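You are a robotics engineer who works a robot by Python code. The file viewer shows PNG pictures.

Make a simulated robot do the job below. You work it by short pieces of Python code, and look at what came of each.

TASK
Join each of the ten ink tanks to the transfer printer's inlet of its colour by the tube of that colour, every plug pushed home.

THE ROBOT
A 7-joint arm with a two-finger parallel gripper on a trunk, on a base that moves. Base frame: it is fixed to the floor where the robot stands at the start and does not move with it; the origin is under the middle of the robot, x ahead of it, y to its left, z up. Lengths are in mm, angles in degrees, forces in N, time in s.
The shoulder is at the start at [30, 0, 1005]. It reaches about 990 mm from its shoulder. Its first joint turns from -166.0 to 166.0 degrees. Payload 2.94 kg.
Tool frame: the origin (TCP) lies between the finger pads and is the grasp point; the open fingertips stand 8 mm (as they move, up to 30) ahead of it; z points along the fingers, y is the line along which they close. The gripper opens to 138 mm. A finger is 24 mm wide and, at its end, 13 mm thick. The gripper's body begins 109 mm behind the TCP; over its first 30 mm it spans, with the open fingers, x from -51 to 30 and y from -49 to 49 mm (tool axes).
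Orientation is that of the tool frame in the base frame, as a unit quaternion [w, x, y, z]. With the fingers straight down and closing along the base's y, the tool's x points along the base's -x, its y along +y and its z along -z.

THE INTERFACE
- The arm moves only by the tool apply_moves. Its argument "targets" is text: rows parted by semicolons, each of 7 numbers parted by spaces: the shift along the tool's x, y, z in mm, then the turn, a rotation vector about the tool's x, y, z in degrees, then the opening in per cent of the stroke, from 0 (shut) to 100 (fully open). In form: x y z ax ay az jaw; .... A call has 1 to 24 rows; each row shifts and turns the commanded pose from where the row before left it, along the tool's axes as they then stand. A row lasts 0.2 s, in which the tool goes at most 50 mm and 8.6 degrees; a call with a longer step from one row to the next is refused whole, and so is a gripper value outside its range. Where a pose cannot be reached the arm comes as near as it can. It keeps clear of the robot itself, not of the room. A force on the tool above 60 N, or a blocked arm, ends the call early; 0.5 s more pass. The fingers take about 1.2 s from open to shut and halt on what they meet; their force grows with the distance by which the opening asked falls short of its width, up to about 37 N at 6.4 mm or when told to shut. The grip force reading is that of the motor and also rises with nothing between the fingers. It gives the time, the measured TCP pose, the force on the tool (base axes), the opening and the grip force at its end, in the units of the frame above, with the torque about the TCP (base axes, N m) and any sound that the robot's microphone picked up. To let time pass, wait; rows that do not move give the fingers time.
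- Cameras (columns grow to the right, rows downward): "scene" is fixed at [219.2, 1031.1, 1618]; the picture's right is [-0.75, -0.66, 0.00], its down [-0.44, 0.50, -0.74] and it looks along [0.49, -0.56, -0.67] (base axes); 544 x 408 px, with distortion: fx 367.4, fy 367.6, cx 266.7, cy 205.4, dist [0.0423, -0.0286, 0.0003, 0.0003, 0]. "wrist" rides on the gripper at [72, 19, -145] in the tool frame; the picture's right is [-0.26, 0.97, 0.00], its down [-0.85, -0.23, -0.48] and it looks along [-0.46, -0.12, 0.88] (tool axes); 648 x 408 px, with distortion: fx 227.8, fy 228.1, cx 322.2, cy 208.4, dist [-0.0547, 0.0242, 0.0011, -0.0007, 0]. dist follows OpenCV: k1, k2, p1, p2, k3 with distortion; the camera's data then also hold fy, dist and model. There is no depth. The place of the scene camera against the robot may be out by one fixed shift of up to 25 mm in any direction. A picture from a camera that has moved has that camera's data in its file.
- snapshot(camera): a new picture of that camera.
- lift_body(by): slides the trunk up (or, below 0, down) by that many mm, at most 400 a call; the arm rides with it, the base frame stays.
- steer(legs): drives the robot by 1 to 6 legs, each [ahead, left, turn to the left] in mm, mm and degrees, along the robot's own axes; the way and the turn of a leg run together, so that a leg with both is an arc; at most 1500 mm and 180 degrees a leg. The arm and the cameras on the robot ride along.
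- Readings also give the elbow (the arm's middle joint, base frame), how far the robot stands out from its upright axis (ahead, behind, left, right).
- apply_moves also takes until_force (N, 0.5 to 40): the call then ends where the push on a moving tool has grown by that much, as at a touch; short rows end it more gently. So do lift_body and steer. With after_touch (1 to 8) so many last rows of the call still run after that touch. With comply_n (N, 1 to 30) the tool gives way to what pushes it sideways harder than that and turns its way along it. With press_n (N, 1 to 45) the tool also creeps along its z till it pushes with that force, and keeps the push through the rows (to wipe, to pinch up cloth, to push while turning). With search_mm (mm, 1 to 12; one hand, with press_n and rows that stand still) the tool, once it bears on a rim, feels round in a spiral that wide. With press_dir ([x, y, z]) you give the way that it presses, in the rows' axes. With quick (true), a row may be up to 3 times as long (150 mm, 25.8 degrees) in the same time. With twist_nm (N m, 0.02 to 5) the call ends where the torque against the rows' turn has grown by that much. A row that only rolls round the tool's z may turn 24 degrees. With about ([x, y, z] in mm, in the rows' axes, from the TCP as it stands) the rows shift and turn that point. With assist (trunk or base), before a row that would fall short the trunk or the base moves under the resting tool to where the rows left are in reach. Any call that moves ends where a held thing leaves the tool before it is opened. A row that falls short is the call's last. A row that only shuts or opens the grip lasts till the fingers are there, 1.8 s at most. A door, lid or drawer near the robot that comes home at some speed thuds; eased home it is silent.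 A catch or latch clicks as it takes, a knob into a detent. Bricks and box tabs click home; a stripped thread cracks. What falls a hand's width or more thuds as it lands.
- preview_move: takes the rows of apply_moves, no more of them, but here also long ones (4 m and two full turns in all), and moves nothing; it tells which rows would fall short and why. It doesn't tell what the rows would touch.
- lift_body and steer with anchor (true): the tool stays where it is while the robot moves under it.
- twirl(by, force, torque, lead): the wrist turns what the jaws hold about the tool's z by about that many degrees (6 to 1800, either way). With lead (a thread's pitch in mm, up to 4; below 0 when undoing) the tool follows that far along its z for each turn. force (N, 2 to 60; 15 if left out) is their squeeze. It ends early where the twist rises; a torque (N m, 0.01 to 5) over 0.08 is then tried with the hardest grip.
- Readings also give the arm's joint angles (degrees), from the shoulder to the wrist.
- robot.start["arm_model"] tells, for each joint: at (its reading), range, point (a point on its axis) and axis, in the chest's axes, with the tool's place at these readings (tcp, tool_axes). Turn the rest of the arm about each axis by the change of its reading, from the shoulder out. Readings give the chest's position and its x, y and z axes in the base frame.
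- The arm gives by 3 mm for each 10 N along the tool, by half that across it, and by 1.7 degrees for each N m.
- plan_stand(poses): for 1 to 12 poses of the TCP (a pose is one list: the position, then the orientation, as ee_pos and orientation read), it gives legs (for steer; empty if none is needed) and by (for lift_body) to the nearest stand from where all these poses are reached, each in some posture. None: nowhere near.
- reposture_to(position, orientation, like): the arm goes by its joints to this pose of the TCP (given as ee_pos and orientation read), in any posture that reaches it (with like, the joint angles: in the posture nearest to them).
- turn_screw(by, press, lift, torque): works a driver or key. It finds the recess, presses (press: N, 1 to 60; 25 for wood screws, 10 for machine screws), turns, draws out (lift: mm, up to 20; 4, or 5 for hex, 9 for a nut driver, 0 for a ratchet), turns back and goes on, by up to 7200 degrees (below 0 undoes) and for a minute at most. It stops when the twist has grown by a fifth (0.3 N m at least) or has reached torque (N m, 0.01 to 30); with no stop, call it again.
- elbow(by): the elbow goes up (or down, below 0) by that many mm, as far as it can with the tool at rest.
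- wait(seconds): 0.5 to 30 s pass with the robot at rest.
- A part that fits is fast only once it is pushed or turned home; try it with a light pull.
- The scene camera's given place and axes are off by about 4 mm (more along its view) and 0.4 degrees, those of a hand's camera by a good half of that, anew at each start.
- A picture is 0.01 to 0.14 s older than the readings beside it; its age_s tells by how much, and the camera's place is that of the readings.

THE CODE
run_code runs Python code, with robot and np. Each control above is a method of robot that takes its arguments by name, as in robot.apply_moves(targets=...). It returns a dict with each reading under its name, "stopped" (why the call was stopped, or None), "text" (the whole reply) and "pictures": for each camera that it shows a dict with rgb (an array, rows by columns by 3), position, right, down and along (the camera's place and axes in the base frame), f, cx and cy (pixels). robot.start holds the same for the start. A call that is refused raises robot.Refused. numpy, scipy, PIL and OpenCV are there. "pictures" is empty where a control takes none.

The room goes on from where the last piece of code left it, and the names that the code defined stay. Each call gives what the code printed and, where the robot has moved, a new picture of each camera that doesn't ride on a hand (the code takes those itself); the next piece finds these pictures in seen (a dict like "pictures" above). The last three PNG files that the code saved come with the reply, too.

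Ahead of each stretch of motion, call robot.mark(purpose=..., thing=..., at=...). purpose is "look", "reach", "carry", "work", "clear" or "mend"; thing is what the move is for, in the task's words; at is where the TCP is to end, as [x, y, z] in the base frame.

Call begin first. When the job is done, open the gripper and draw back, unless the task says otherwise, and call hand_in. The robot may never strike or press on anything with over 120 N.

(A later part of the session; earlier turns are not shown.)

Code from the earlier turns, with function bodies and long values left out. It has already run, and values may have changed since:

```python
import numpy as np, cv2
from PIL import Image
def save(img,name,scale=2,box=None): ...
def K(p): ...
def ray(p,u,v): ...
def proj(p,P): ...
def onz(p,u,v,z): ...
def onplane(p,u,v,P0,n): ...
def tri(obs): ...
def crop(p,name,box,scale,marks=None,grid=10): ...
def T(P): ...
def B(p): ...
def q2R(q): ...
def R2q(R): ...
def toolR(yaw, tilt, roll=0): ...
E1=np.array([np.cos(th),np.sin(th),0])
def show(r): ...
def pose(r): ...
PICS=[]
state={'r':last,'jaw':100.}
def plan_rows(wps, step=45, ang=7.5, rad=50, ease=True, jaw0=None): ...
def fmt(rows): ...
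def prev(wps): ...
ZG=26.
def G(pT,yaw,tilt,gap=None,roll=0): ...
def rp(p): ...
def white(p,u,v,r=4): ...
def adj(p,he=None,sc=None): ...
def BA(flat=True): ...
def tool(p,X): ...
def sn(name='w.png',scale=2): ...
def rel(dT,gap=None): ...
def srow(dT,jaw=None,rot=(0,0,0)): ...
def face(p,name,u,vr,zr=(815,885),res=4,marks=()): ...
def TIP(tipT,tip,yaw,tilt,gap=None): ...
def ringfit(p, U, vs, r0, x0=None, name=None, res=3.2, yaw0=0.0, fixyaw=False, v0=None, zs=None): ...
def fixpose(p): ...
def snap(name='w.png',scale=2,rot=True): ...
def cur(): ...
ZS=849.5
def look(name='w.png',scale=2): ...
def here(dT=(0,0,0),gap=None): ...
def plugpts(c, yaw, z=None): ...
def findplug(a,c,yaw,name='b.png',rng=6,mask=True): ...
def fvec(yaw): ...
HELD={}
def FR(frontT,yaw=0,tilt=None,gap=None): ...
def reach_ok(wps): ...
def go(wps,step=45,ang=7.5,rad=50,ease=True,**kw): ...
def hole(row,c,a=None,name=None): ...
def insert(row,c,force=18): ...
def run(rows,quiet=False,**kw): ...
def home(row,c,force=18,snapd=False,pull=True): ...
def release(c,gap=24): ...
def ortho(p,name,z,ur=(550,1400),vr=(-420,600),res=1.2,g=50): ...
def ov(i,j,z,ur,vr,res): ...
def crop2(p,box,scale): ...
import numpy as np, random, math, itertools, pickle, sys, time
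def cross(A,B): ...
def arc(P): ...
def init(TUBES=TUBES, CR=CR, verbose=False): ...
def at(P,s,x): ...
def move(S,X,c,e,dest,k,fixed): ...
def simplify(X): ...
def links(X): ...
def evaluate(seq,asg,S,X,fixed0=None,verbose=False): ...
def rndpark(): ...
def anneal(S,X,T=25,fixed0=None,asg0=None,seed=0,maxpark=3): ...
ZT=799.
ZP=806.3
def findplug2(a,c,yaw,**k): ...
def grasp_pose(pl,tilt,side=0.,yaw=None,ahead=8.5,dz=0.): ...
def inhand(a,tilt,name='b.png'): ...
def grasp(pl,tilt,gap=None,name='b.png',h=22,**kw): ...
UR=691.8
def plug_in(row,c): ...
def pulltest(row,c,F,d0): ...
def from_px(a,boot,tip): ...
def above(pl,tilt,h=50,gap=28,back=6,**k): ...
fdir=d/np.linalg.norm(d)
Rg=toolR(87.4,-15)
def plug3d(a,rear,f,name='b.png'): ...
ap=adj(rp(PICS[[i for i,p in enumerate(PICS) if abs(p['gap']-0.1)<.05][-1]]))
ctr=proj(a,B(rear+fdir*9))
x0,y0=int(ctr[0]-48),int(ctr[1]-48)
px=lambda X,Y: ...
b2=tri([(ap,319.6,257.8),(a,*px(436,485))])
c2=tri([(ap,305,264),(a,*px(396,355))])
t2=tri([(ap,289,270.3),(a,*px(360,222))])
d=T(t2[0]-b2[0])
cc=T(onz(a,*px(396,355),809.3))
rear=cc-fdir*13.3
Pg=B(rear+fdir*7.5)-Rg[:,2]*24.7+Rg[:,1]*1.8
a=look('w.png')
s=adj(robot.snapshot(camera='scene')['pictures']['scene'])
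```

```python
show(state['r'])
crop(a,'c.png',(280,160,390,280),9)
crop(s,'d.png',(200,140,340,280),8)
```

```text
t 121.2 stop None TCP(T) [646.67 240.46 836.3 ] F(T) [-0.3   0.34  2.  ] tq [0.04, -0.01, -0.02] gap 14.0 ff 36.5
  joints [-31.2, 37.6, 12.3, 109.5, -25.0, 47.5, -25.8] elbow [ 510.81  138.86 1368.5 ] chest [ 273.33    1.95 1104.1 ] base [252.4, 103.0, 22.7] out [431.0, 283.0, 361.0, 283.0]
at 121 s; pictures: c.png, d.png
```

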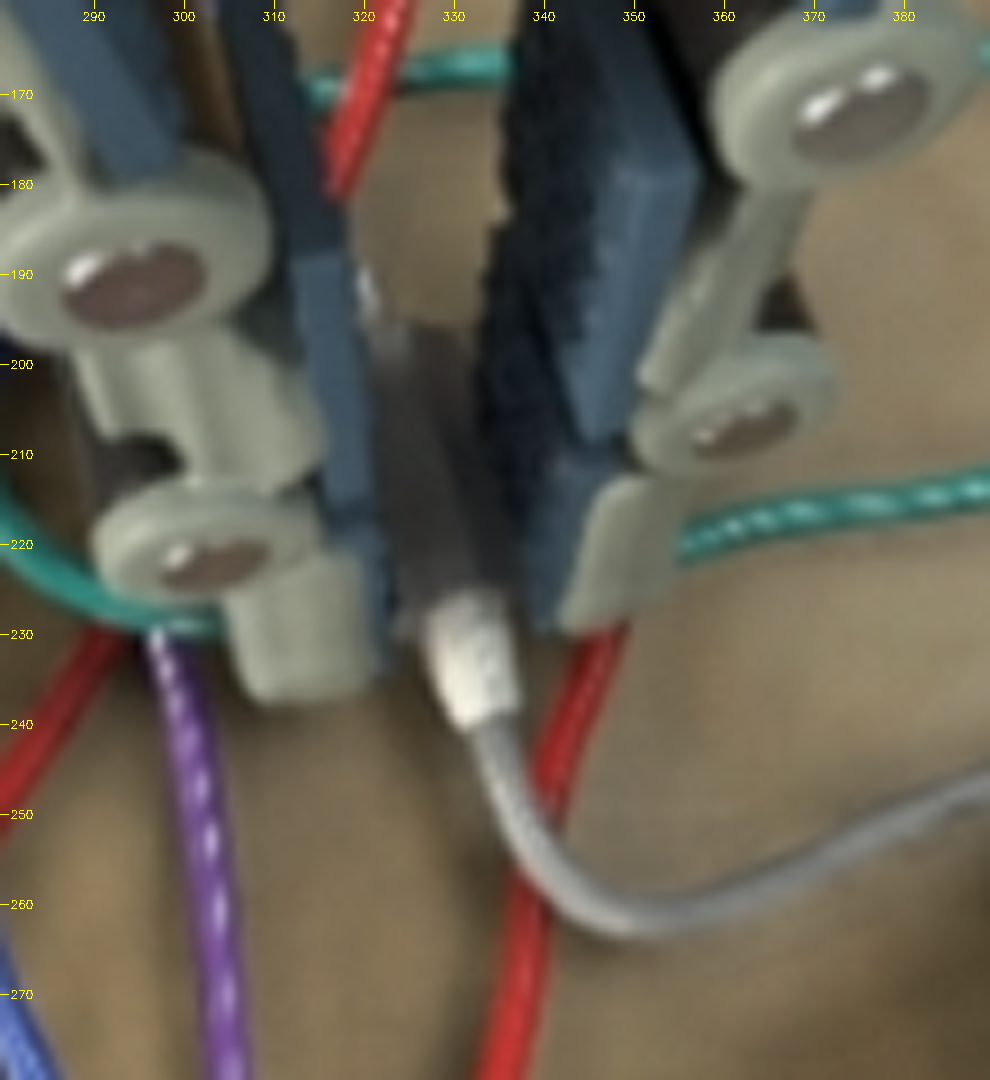

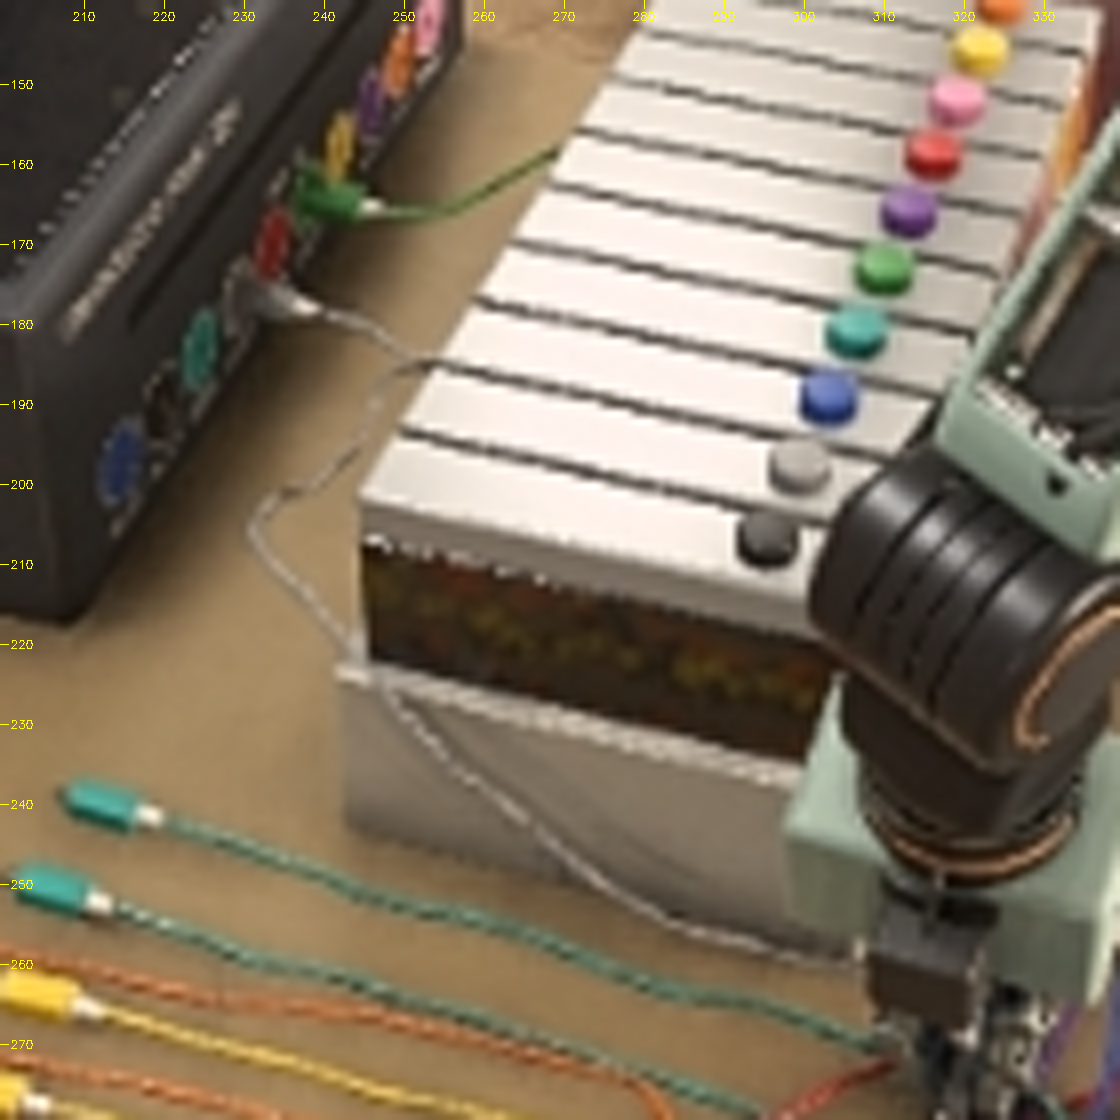

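```python
HELD.update(tilt=6,front=np.array([-16.5,-2.,27.5]))
wps=[here((2,0,45)),FR([668,238,905],45,tilt=-4),FR([672,180,925],0)]
robot.mark(purpose='carry',thing='grey tube plug',at=list(FR([UR-16,127,ZS])[0]))
r=go(wps,step=32,rad=30)
a=look('w.png')
s=adj(robot.snapshot(camera='scene')['pictures']['scene'])
crop(s,'d.png',(200,140,370,300),7)
crop(a,'c.png',(280,160,390,280),9)
```

```text
t 124.7 stop None TCP(T) [653.59 180.18 950.1 ] F(T) [ 0.63 -0.58 -0.1 ] tq [0.04, 0.0, -0.02] gap 13.6 ff 36.7
  joints [-27.5, 10.8, 0.6, 125.6, -4.4, 38.3, 32.1] elbow [ 392.56   52.25 1451.5 ] chest [ 273.54    2.19 1104.  ] base [252.4, 103.0, 22.7] out [421.0, 283.0, 283.0, 283.0]
at 125 s; pictures: scene, w.png, d.png, c.png
```

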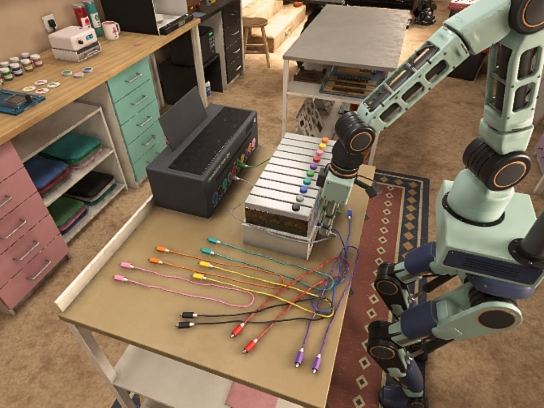

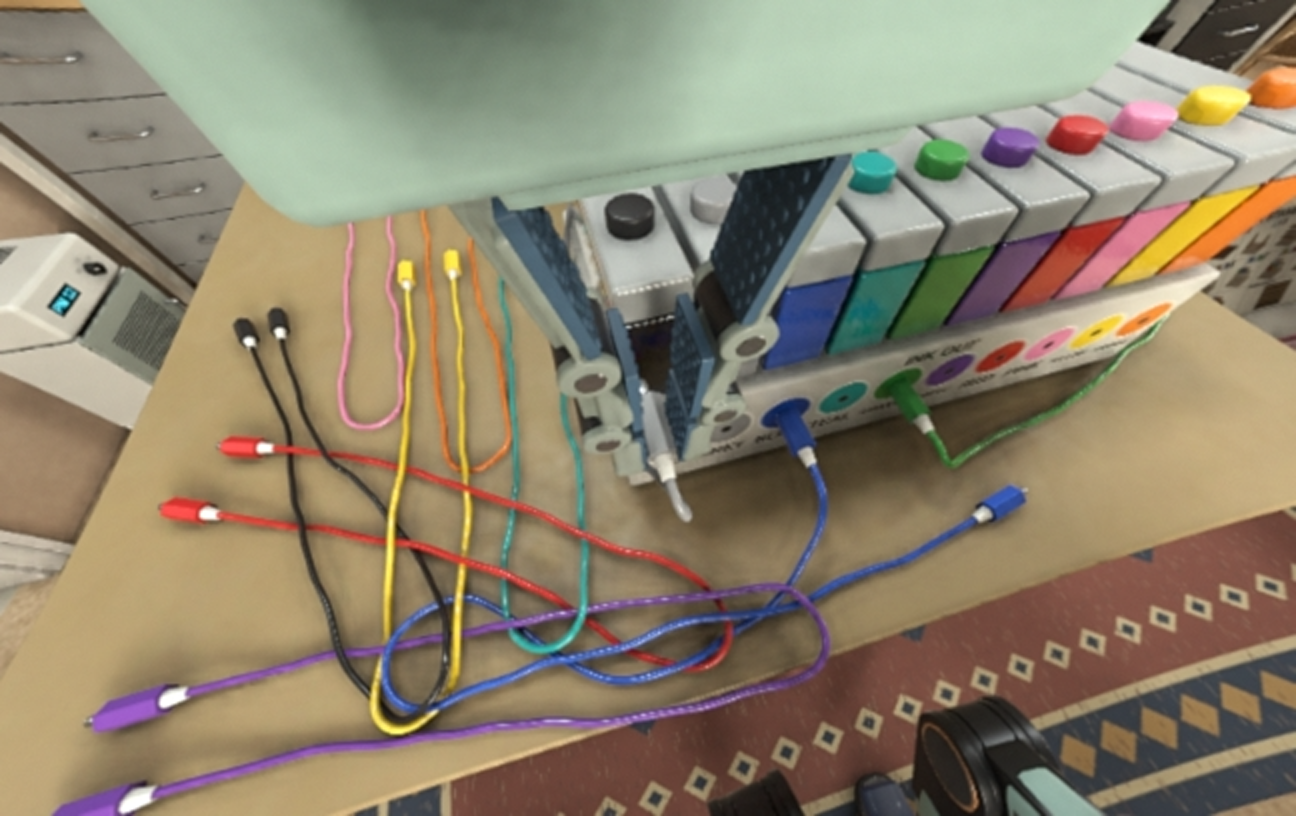

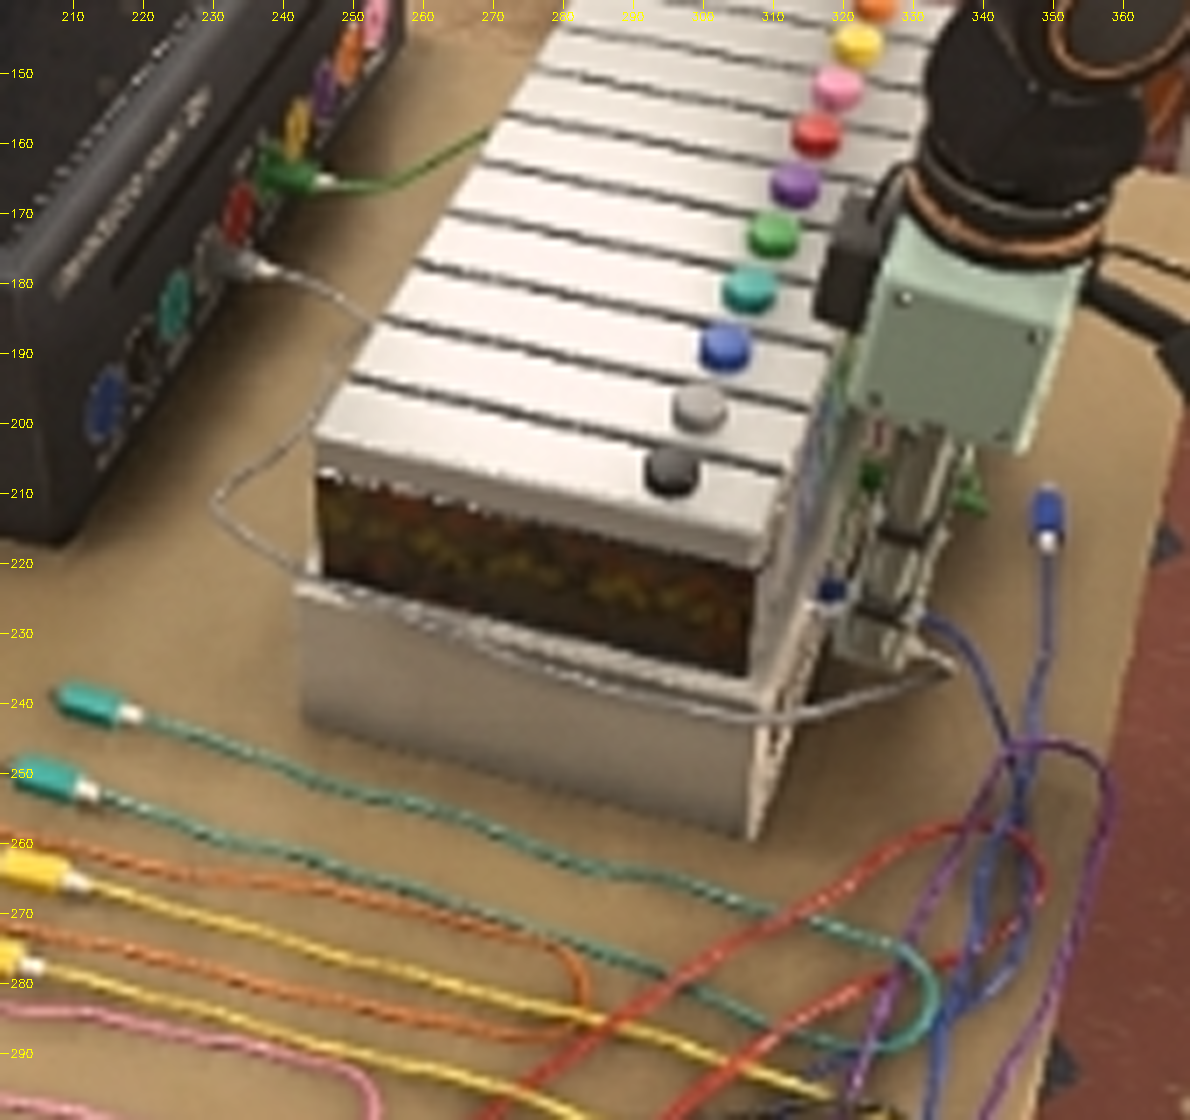

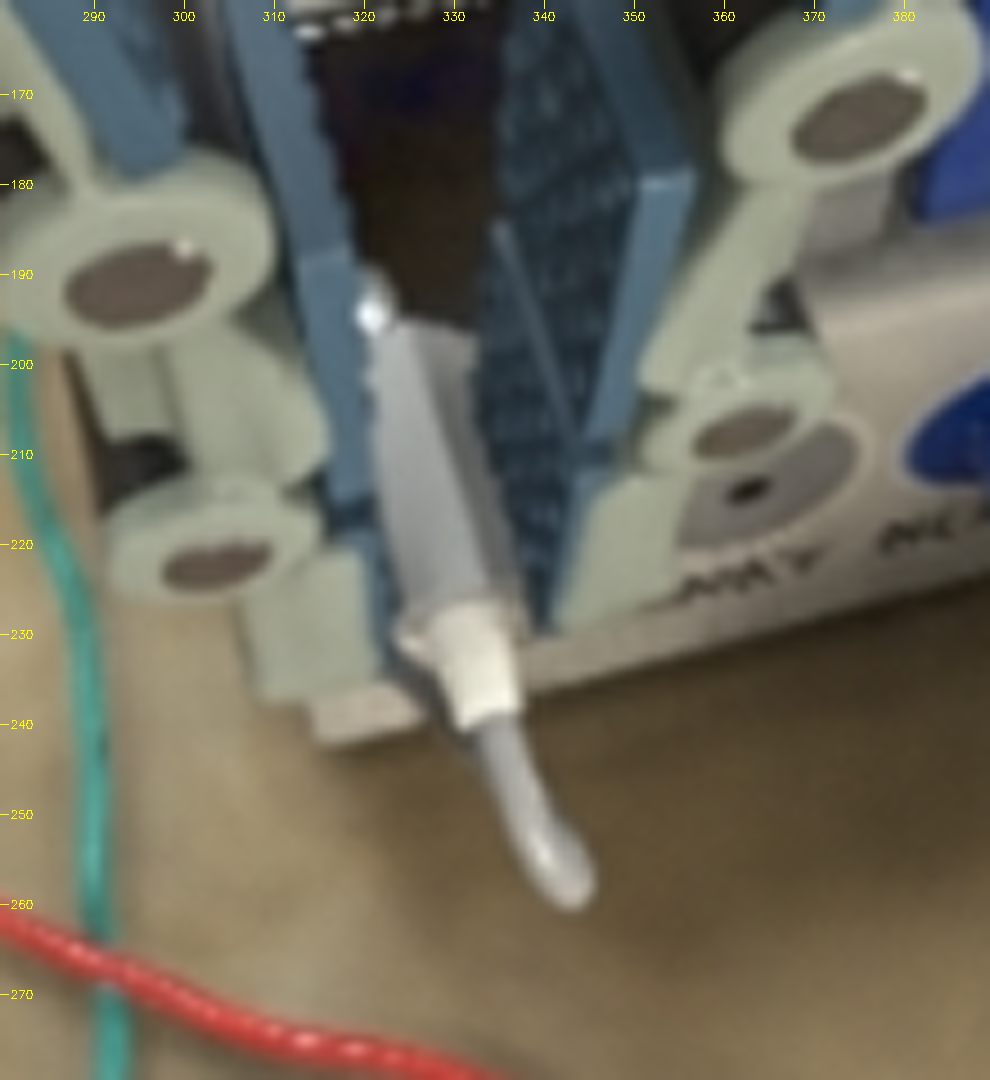

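```python
def toolplug(a,front,tilt):
    f=a['R']@toolR(0,tilt).T@E1; F=a['P']+a['R']@np.array(front); return T(F-f*27),T(f)
ims=[]
for fr,tl in (([-16.5,-2,27.5],6),([-15,-2,29],6),([-15,-2,31],12),([-16.5,-2,26],0)):
    rear,f=toolplug(a,fr,tl);plug3d(a,rear,f,'b.png');ims.append(np.array(Image.open('b.png'))[130:700,200:600])
Image.fromarray(np.hstack(ims)).save('b.png')
rear,f=toolplug(a,HELD['front'],6)
crop(s,'d.png',(310,215,345,250),24,marks=proj(s,B(np.array([rear-f*10,rear-f*5,rear,rear+f*27,rear+f*36]))))
X,res=tri([(a,333,232.5),(s,*white(s,330,231,2))]);print(tool(a,X),res,white(s,330,231,2))
```

```text
[13.51 -2.9  31.42] [array([-0.2,  2. ]), array([-0.4, -0.5])] (np.float64(329.76067249052255), np.float64(232.32157573759687))
at 125 s; pictures: b.png, d.png
```

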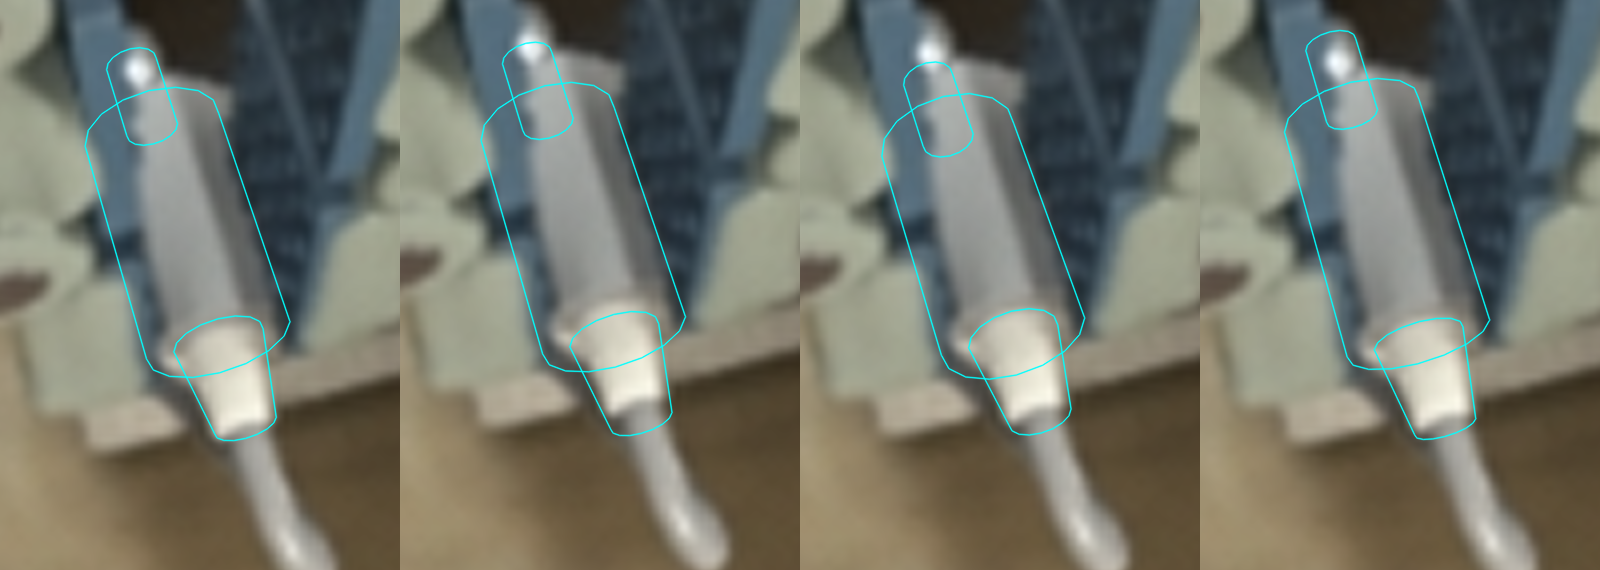

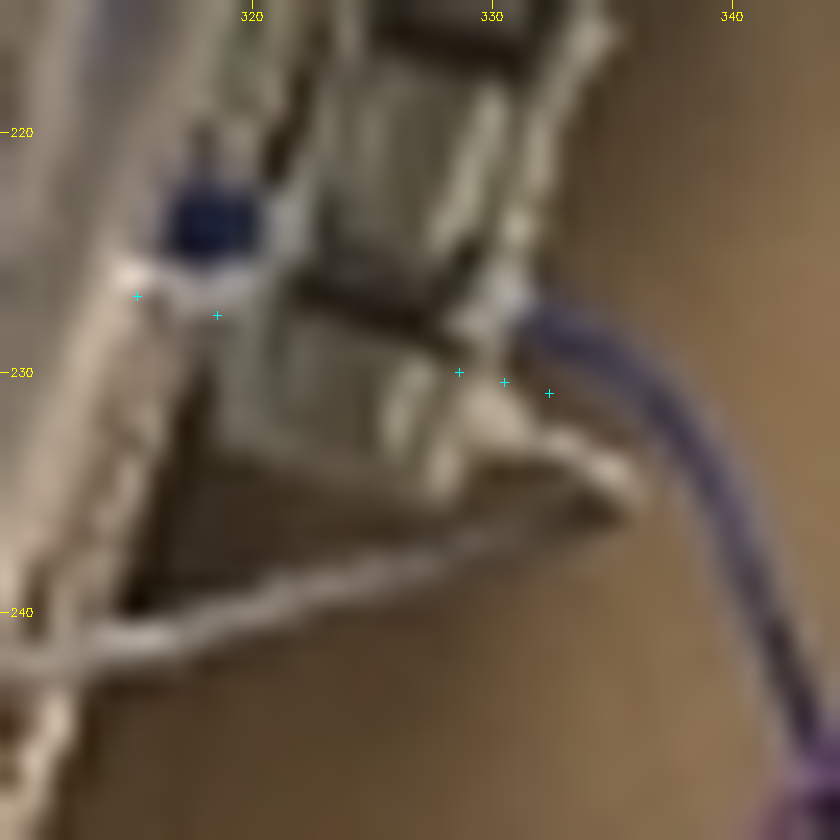

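```python
print(len(PICS), PICS[-1].keys())
for i,p in enumerate(PICS):
    if i>len(PICS)-45:
        z=T(p['R'][:,2]);print(i,np.round(T(p['P']),1),np.round(z,2))
```

```text
62 dict_keys(['position', 'right', 'down', 'along', 'f', 'cx', 'cy', 'fy', 'dist', 'model', 'age_s', 'rgb', 'R', 'P', 'gap'])
18 [672.7  12.7 878.4] [ 0.19 -0.   -0.98]
19 [658.1  12.3 878.1] [ 0.21 -0.   -0.98]
20 [663.9  13.2 878.5] [ 0.21 -0.   -0.98]
21 [671.6  12.5 877.7] [ 0.19 -0.   -0.98]
22 [671.2  13.7 878.6] [ 0.2  -0.   -0.98]
23 [672.4  13.7 878.7] [ 0.21 -0.   -0.98]
24 [669.8  14.4 878.8] [ 0.21  0.   -0.98]
25 [612.  -36.1 893.2] [ 0.   -0.21 -0.98]
26 [643.3  51.1 864.2] [ 0.01 -0.07 -1.  ]
27 [642.6  50.3 832. ] [ 0.01 -0.07 -1.  ]
28 [645.9  49.3 831.5] [ 0.01 -0.07 -1.  ]
29 [645.4  49.8 830. ] [ 0.01 -0.07 -1.  ]
30 [645.3  49.8 830.2] [ 0.01 -0.07 -1.  ]
31 [634.6 142.2 843.7] [ 0.01 -0.07 -1.  ]
32 [634.8 142.2 843.7] [ 0.01 -0.07 -1.  ]
33 [638.6  68.6 876.6] [ 0.02 -0.21 -0.98]
34 [642.9  29.  831.6] [ 0.09 -0.29 -0.95]
35 [647.   90.4 875.2] [ 0.32 -0.   -0.95]
36 [658.8  90.2 876. ] [ 0.32 -0.   -0.95]
37 [665.6  89.3 874.3] [ 0.31 -0.01 -0.95]
38 [664.3  89.1 875.9] [ 0.32 -0.   -0.95]
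39 [663.4  88.8 875.9] [ 0.32 -0.   -0.95]
40 [ 945.1 -246.1  906.1] [ 0.16  0.05 -0.99]
41 [ 896.6 -268.1  858.4] [-0.01  0.05 -1.  ]
42 [ 809.9 -271.7  890.8] [-0.07  0.02 -1.  ]
43 [ 896.2 -268.   839.3] [-0.02  0.06 -1.  ]
44 [ 892.7 -251.6  830.3] [-0.    0.05 -1.  ]
45 [ 921.6 -256.   874.9] [ 0.14  0.03 -0.99]
46 [ 921.9 -252.9  841.1] [ 0.17  0.01 -0.99]
47 [ 935.4 -254.1  834.8] [ 0.18  0.01 -0.98]
48 [ 959.1 -166.4  923.2] [ 0.16  0.06 -0.99]
49 [995.2 -41.  876.3] [ 0.18  0.   -0.98]
50 [1001.9  -39.4  879.2] [ 0.18  0.   -0.98]
51 [1010.2  -38.5  878.2] [ 0.16  0.   -0.99]
52 [1009.9  -38.6  878.6] [ 0.18  0.   -0.98]
53 [1010.   -38.8  878.9] [ 0.18  0.   -0.98]
54 [ 928.6 -299.8  890.4] [ 0.12  0.16 -0.98]
55 [ 941.8 -295.4  833.2] [ 0.14  0.15 -0.98]
56 [937.2 230.  951.5] [ 0.02  0.21 -0.98]
57 [640.1 215.6 910.9] [ 0.21 -0.   -0.98]
58 [646.3 252.6 871.7] [-0.01 -0.26 -0.96]
59 [646.5 246.5 845.5] [-0.02 -0.26 -0.97]
60 [647.6 242.  835.3] [-0.01 -0.26 -0.97]
61 [654.5 181.5 950.8] [ 0.11  0.   -0.99]
at 125 s; pictures: none, as the robot has not moved
```

```python
def hexpts(a,front,tilt):
    f=toolR(0,tilt).T@E1;l=np.array([0,1.,0]);n=np.cross(l,f); n=n if n[2]<0 else -n
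    F=np.array(front);pts=[]
    for s_ in(0,-27):
        for k in range(6):
            an=np.radians(60*k);pts.append(F+f*s_+8.08*(np.cos(an)*n+np.sin(an)*l))
    pts+= [F+f*9,F+f*9+n*2.8,F-f*37+n*3.1,F-f*27+n*4.6]
    return proj(a,a['P']+np.array(pts)@a['R'].T)
def hexim(a,front,tilt,box=(305,178,355,250),S=11):
    im=cv2.resize(a['rgb'][box[1]:box[3],box[0]:box[2]],None,fx=S,fy=S,interpolation=cv2.INTER_CUBIC).copy()
    for m in hexpts(a,front,tilt):
        cv2.drawMarker(im,(int((m[0]-box[0]+.5)*S),int((m[1]-box[1]+.5)*S)),(255,0,255),cv2.MARKER_CROSS,7,1)
    return im
a57=adj(rp(PICS[57]));a56=adj(rp(PICS[56]))
Image.fromarray(np.hstack([hexim(a56,[-18,-2,31],12),hexim(a,[-16.5,-2,27.5],6),hexim(a,[-17.5,-2,26],-4)])).save('b.png')
```

```text
at 125 s; pictures: b.png
```

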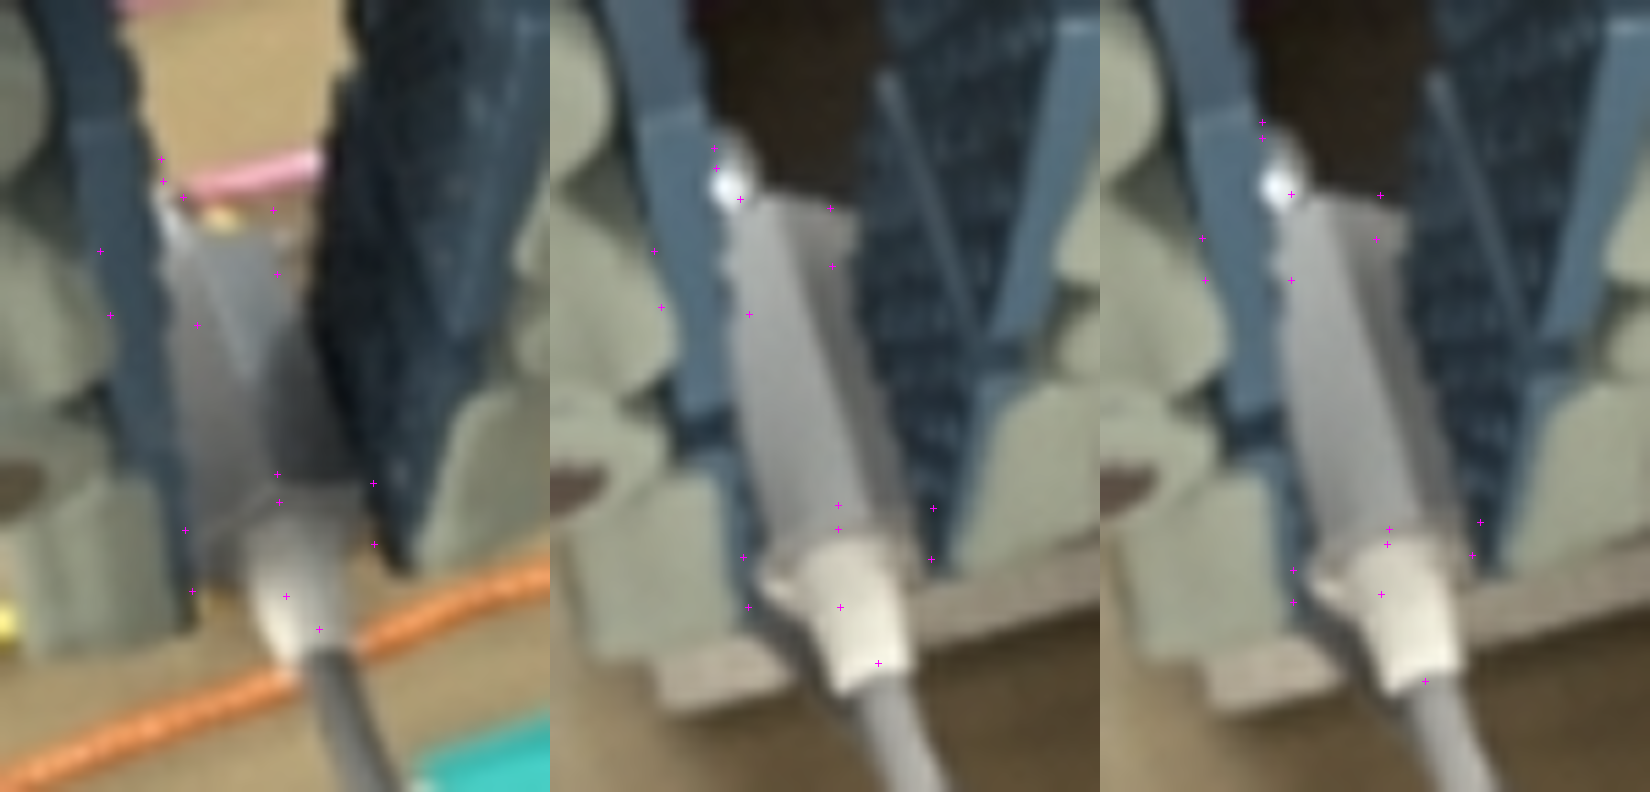

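```python
HELD.update(tilt=-1,front=np.array([-17.5,-1.7,26.5]))
wps=[FR([668,140,890],0,tilt=2),FR([UR-17,127,ZS],0)]
r=go(wps,step=22,rad=25)
H,a,d=hole('R','grey',name='w.png')
s=adj(robot.snapshot(camera='scene')['pictures']['scene'])
rear,f=toolplug(a,HELD['front'],-5)
crop(s,'d.png',(290,200,350,260),14,marks=proj(s,B(np.array([rear-f*10,rear-f*5,rear,rear+f*27,rear+f*36]))))
Image.fromarray(hexim(a,HELD['front'],-5,box=(290,160,380,250),S=10)).save('b.png')
```

```text
t 126.6 stop None TCP(T) [655.8  127.73 876.3 ] F(T) [-0.29  0.87  0.7 ] tq [0.04, 0.0, -0.02] gap 13.6 ff 36.7
  joints [-18.7, 21.5, -0.1, 126.5, 0.5, 33.0, 18.9] elbow [ 457.35   52.17 1427.9 ] chest [ 273.5    2.1 1104.1] base [252.4, 103.0, 22.7] out [439.0, 283.0, 283.0, 283.0]
ringfit [-0.08 -0.97 -0.14  0.1  15.75  0.21] sd [0.12 0.09 0.19 0.02 0.05 0.04] n 273 mad 0.33669351350469695
hole T [691.72 126.33 849.36] in tool [-35.71  -0.97  25.94] to go [18.22  0.76  0.23]
at 127 s; pictures: scene, w.png, d.png, b.png
```

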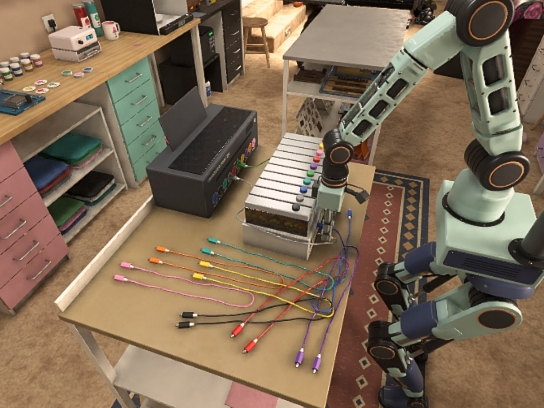

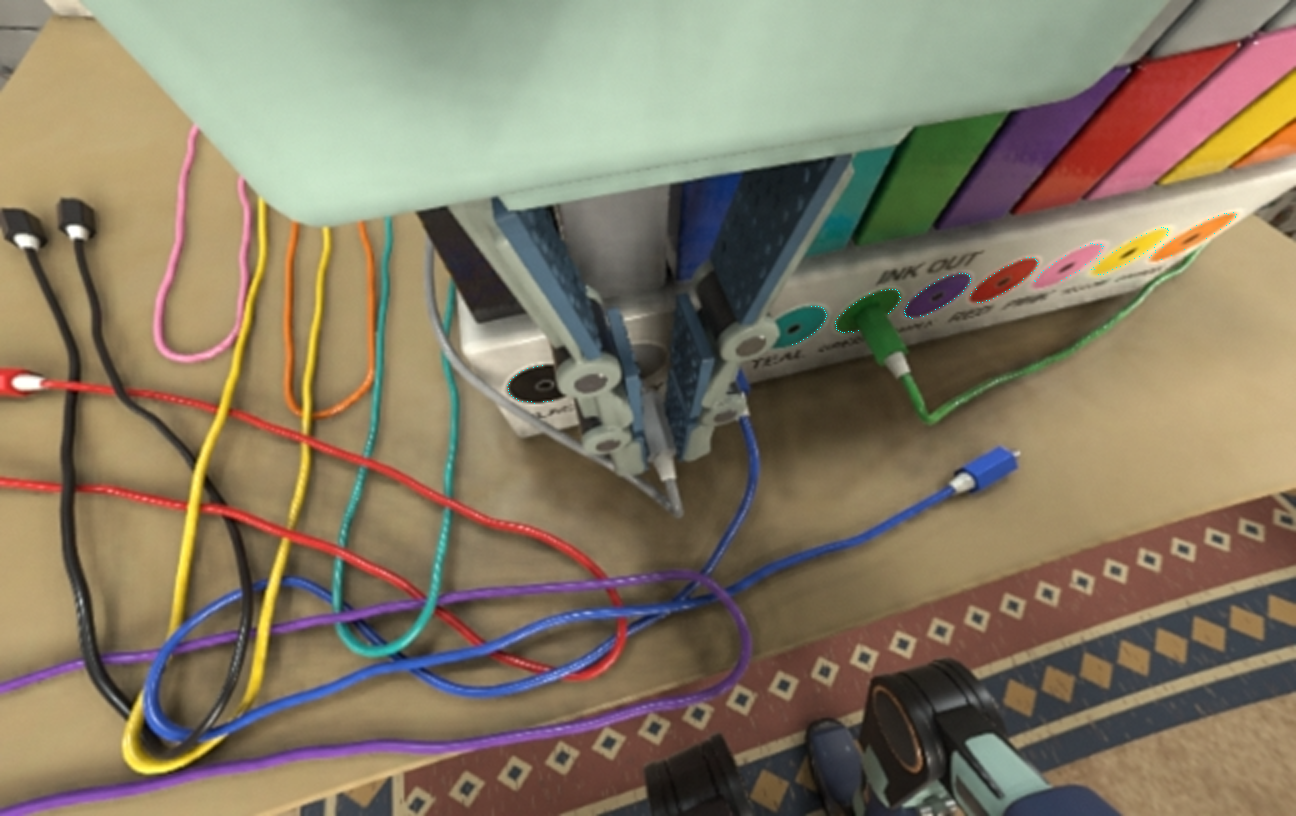

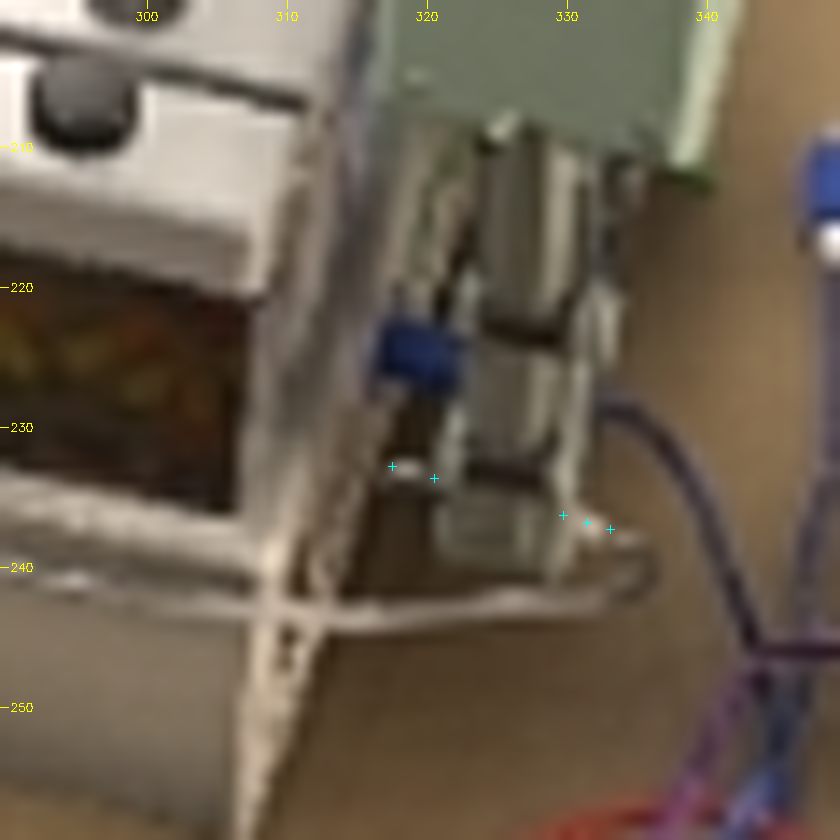

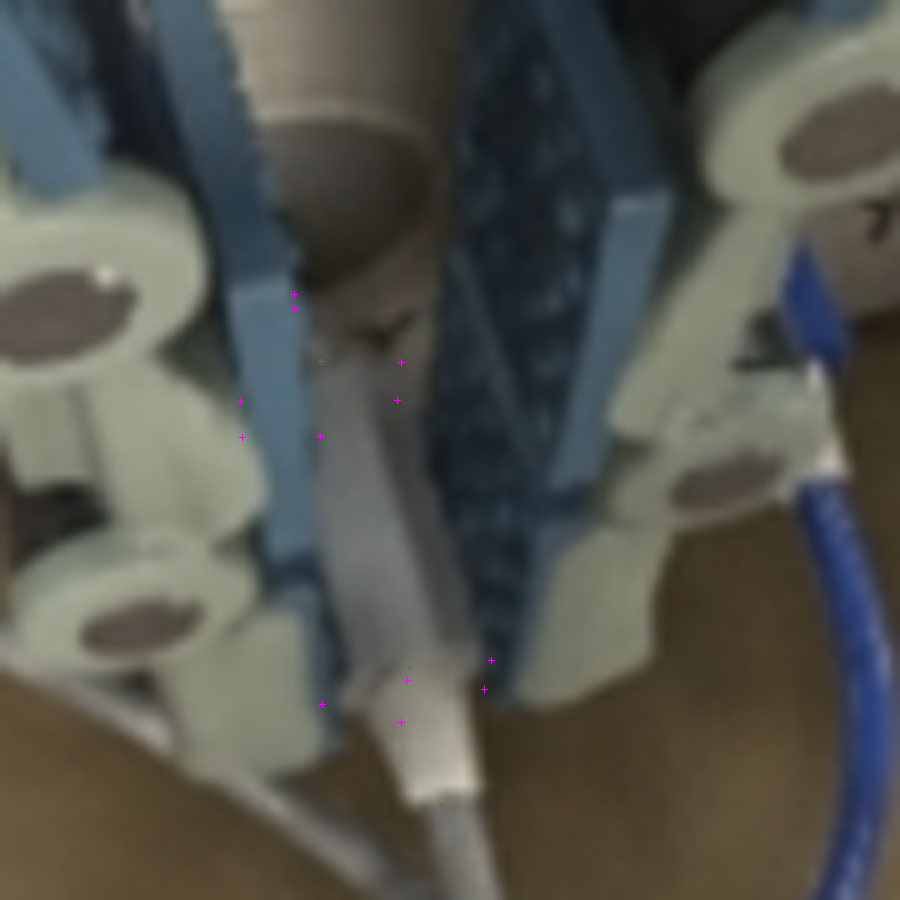

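```python
robot.mark(purpose='work',thing='grey tube plug into the tank outlet',at=list(cur()[0]+B(d)))
r=run([srow([4,d[1]*.6,d[2]-.5]),srow([3.5,0,0]),srow([2.5,0,0]),srow([2.5,0,0])],until_force=6)
H,a,d=hole('R','grey')
Image.fromarray(hexim(a,HELD['front'],-5,box=(290,160,380,250),S=10)).save('b.png')
```

```text
t 127.7 stop None TCP(T) [666.41 128.09 876.  ] F(T) [-2.17  1.85 -0.7 ] tq [0.01, 0.11, 0.06] gap 13.6 ff 36.7
  joints [-18.1, 22.8, 0.0, 124.3, 0.6, 34.2, 18.1] elbow [ 464.95   54.17 1424.  ] chest [ 273.21    2.43 1104.  ] base [252.3, 103.0, 22.7] out [451.0, 283.0, 283.0, 283.0]
ringfit [ 1.22 -0.69  1.05 -0.07 15.79  0.3 ] sd [0.11 0.1  0.21 0.02 0.04 0.05] n 290 mad 0.3474212822995737
hole T [693.02 126.61 850.55] in tool [-25.29  -1.81  25.8 ] to go [ 7.81 -0.1   0.54]
at 128 s; pictures: scene, b.png
```

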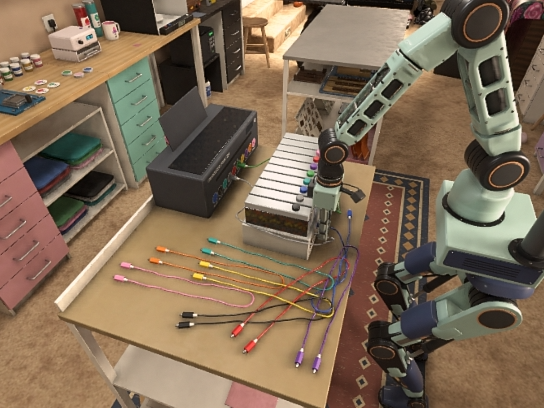

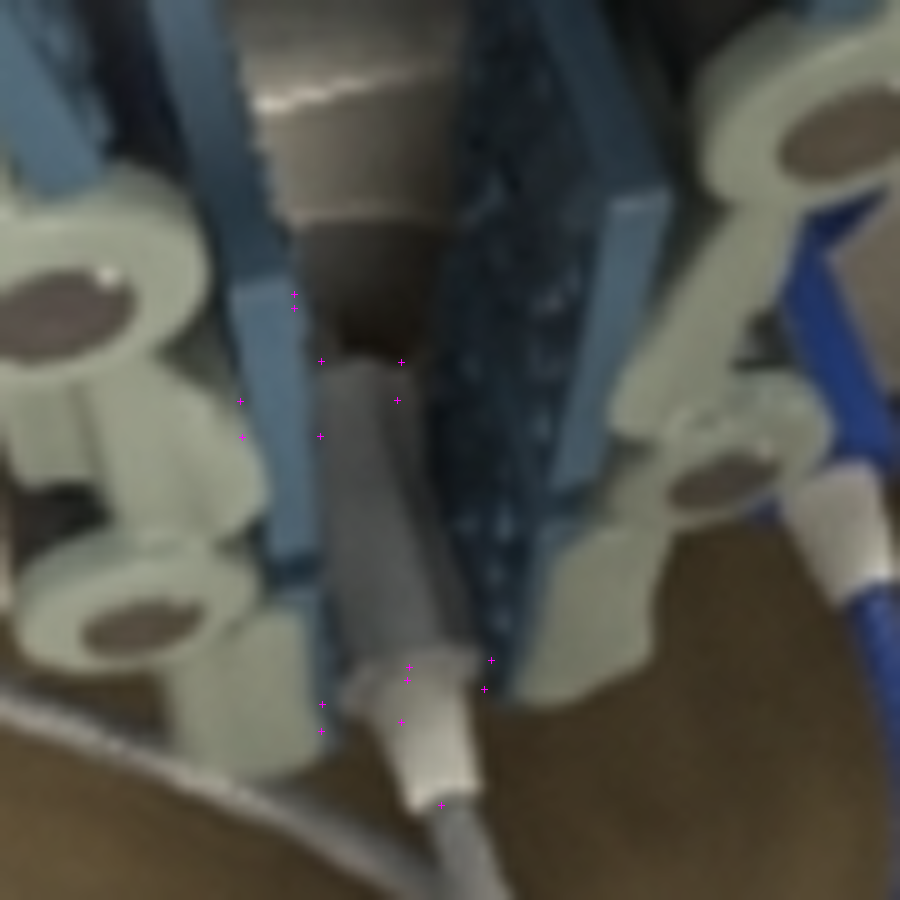

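```python
r=robot.apply_moves(targets=fmt([srow([0,0,0])]*6),press_n=18,press_dir=list(cur()[1].T@E1),search_mm=3);state['r']=r
print(r['text']);F=T(r['wrist_force'])
H,a,d0=hole('R','grey')
Image.fromarray(hexim(a,HELD['front'],-5,box=(290,160,380,250),S=10)).save('b.png')
```

```text
clock: 131.0
ee_pos: [577.0, 373.7, 876.5]
orientation: [-0.033, -0.186, 0.982, -0.018]
wrist_force: [-2.3, -1.1, 2.7]
mean force: [-8.53, -1.96, 1.76]
torque: [-0.03, -0.04, -0.01]
finger_gap: 13.0
finger_force: 36.8
joint angles: [-18.4, 25.3, -0.3, 119.7, 0.5, 39.3, 18.9]
elbow: [419.2, 239.3, 1416.0]
joints allow a turn about the tool's z of: [210.0, -250.0]
the tool went since the first touch: [7.1, 4.0, 1.2]
trunk travel left (down, up): [-324.0, 129.0]
robot x, y, heading: [252.5, 103.1, 22.6]
stands out: [473.0, 283.0, 283.0, 283.0]
chest position: [252.6, 104.3, 1104.1]
chest axes: [[0.9229, 0.3851, 0.0005], [-0.3851, 0.9229, 0.0001], [-0.0004, -0.0003, 1.0]]
heard: snap
stopped in row 6: it sank and bears again, or is held from two sides; the commanded pose is now the measured one
ringfit [-0.37 -1.57  0.25  0.07 15.77  0.16] sd [0.09 0.11 0.21 0.02 0.04 0.04] n 283 mad 0.3986816222273167
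hole T [691.43 125.73 849.75] in tool [-17.28  -2.12  26.21] to go [-0.21 -0.41  0.31]
at 131 s; pictures: scene, b.png
```

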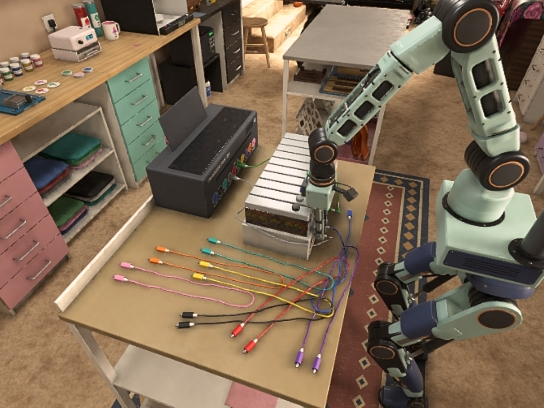

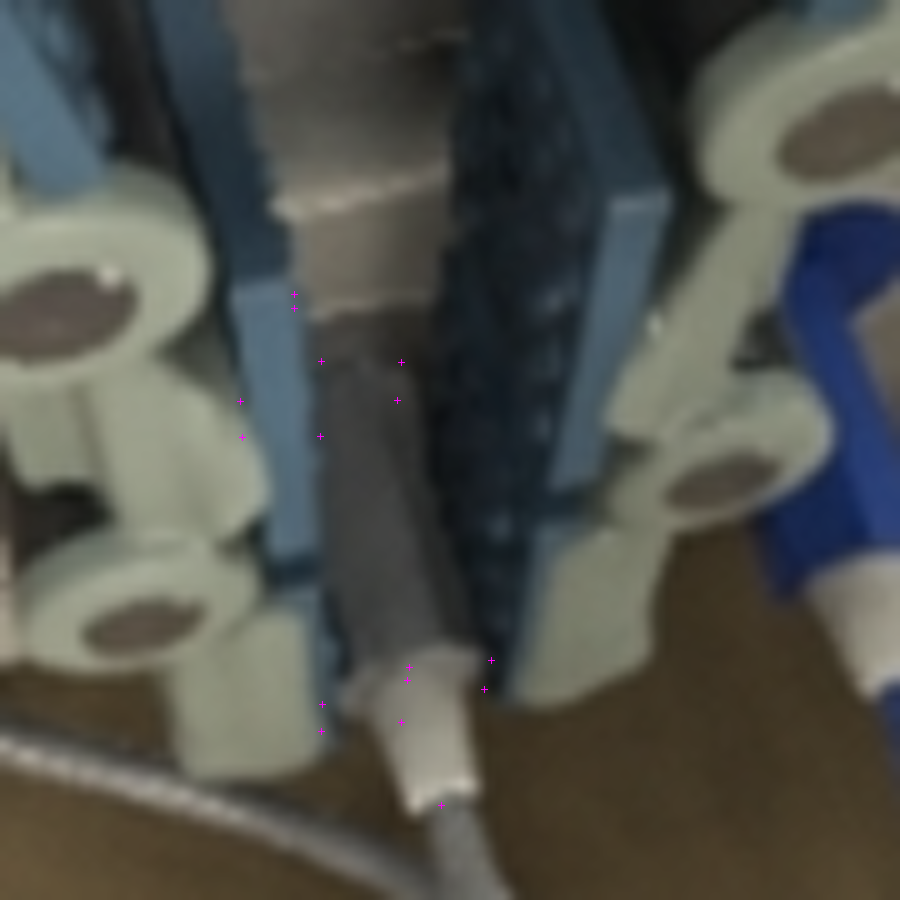

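```python
print(F); ok=pulltest('R','grey',F,d0)
a=look('w.png')
s=adj(robot.snapshot(camera='scene')['pictures']['scene'])
ortho(s,'o.png',803,ur=(540,1000),vr=(-100,560),res=2.2)
ortho(adj(rp(PICS[61])),'o2.png',803,ur=(540,1000),vr=(-100,560),res=2.2)
```

```text
[-2.54 -0.16  2.7 ]
pull 2.921403256765335 [ 3.53  1.71 -0.8 ]
ringfit [-0.09 -0.18 -0.45  0.09 15.82  0.27] sd [0.1  0.1  0.21 0.02 0.04 0.04] n 285 mad 0.382635653699019
hole T [691.71 127.12 849.05] in tool [-17.33  -2.18  26.21] to go [-0.16 -0.47  0.31]
HELD
at 132 s; pictures: scene, w.png, o.png, o2.png
```

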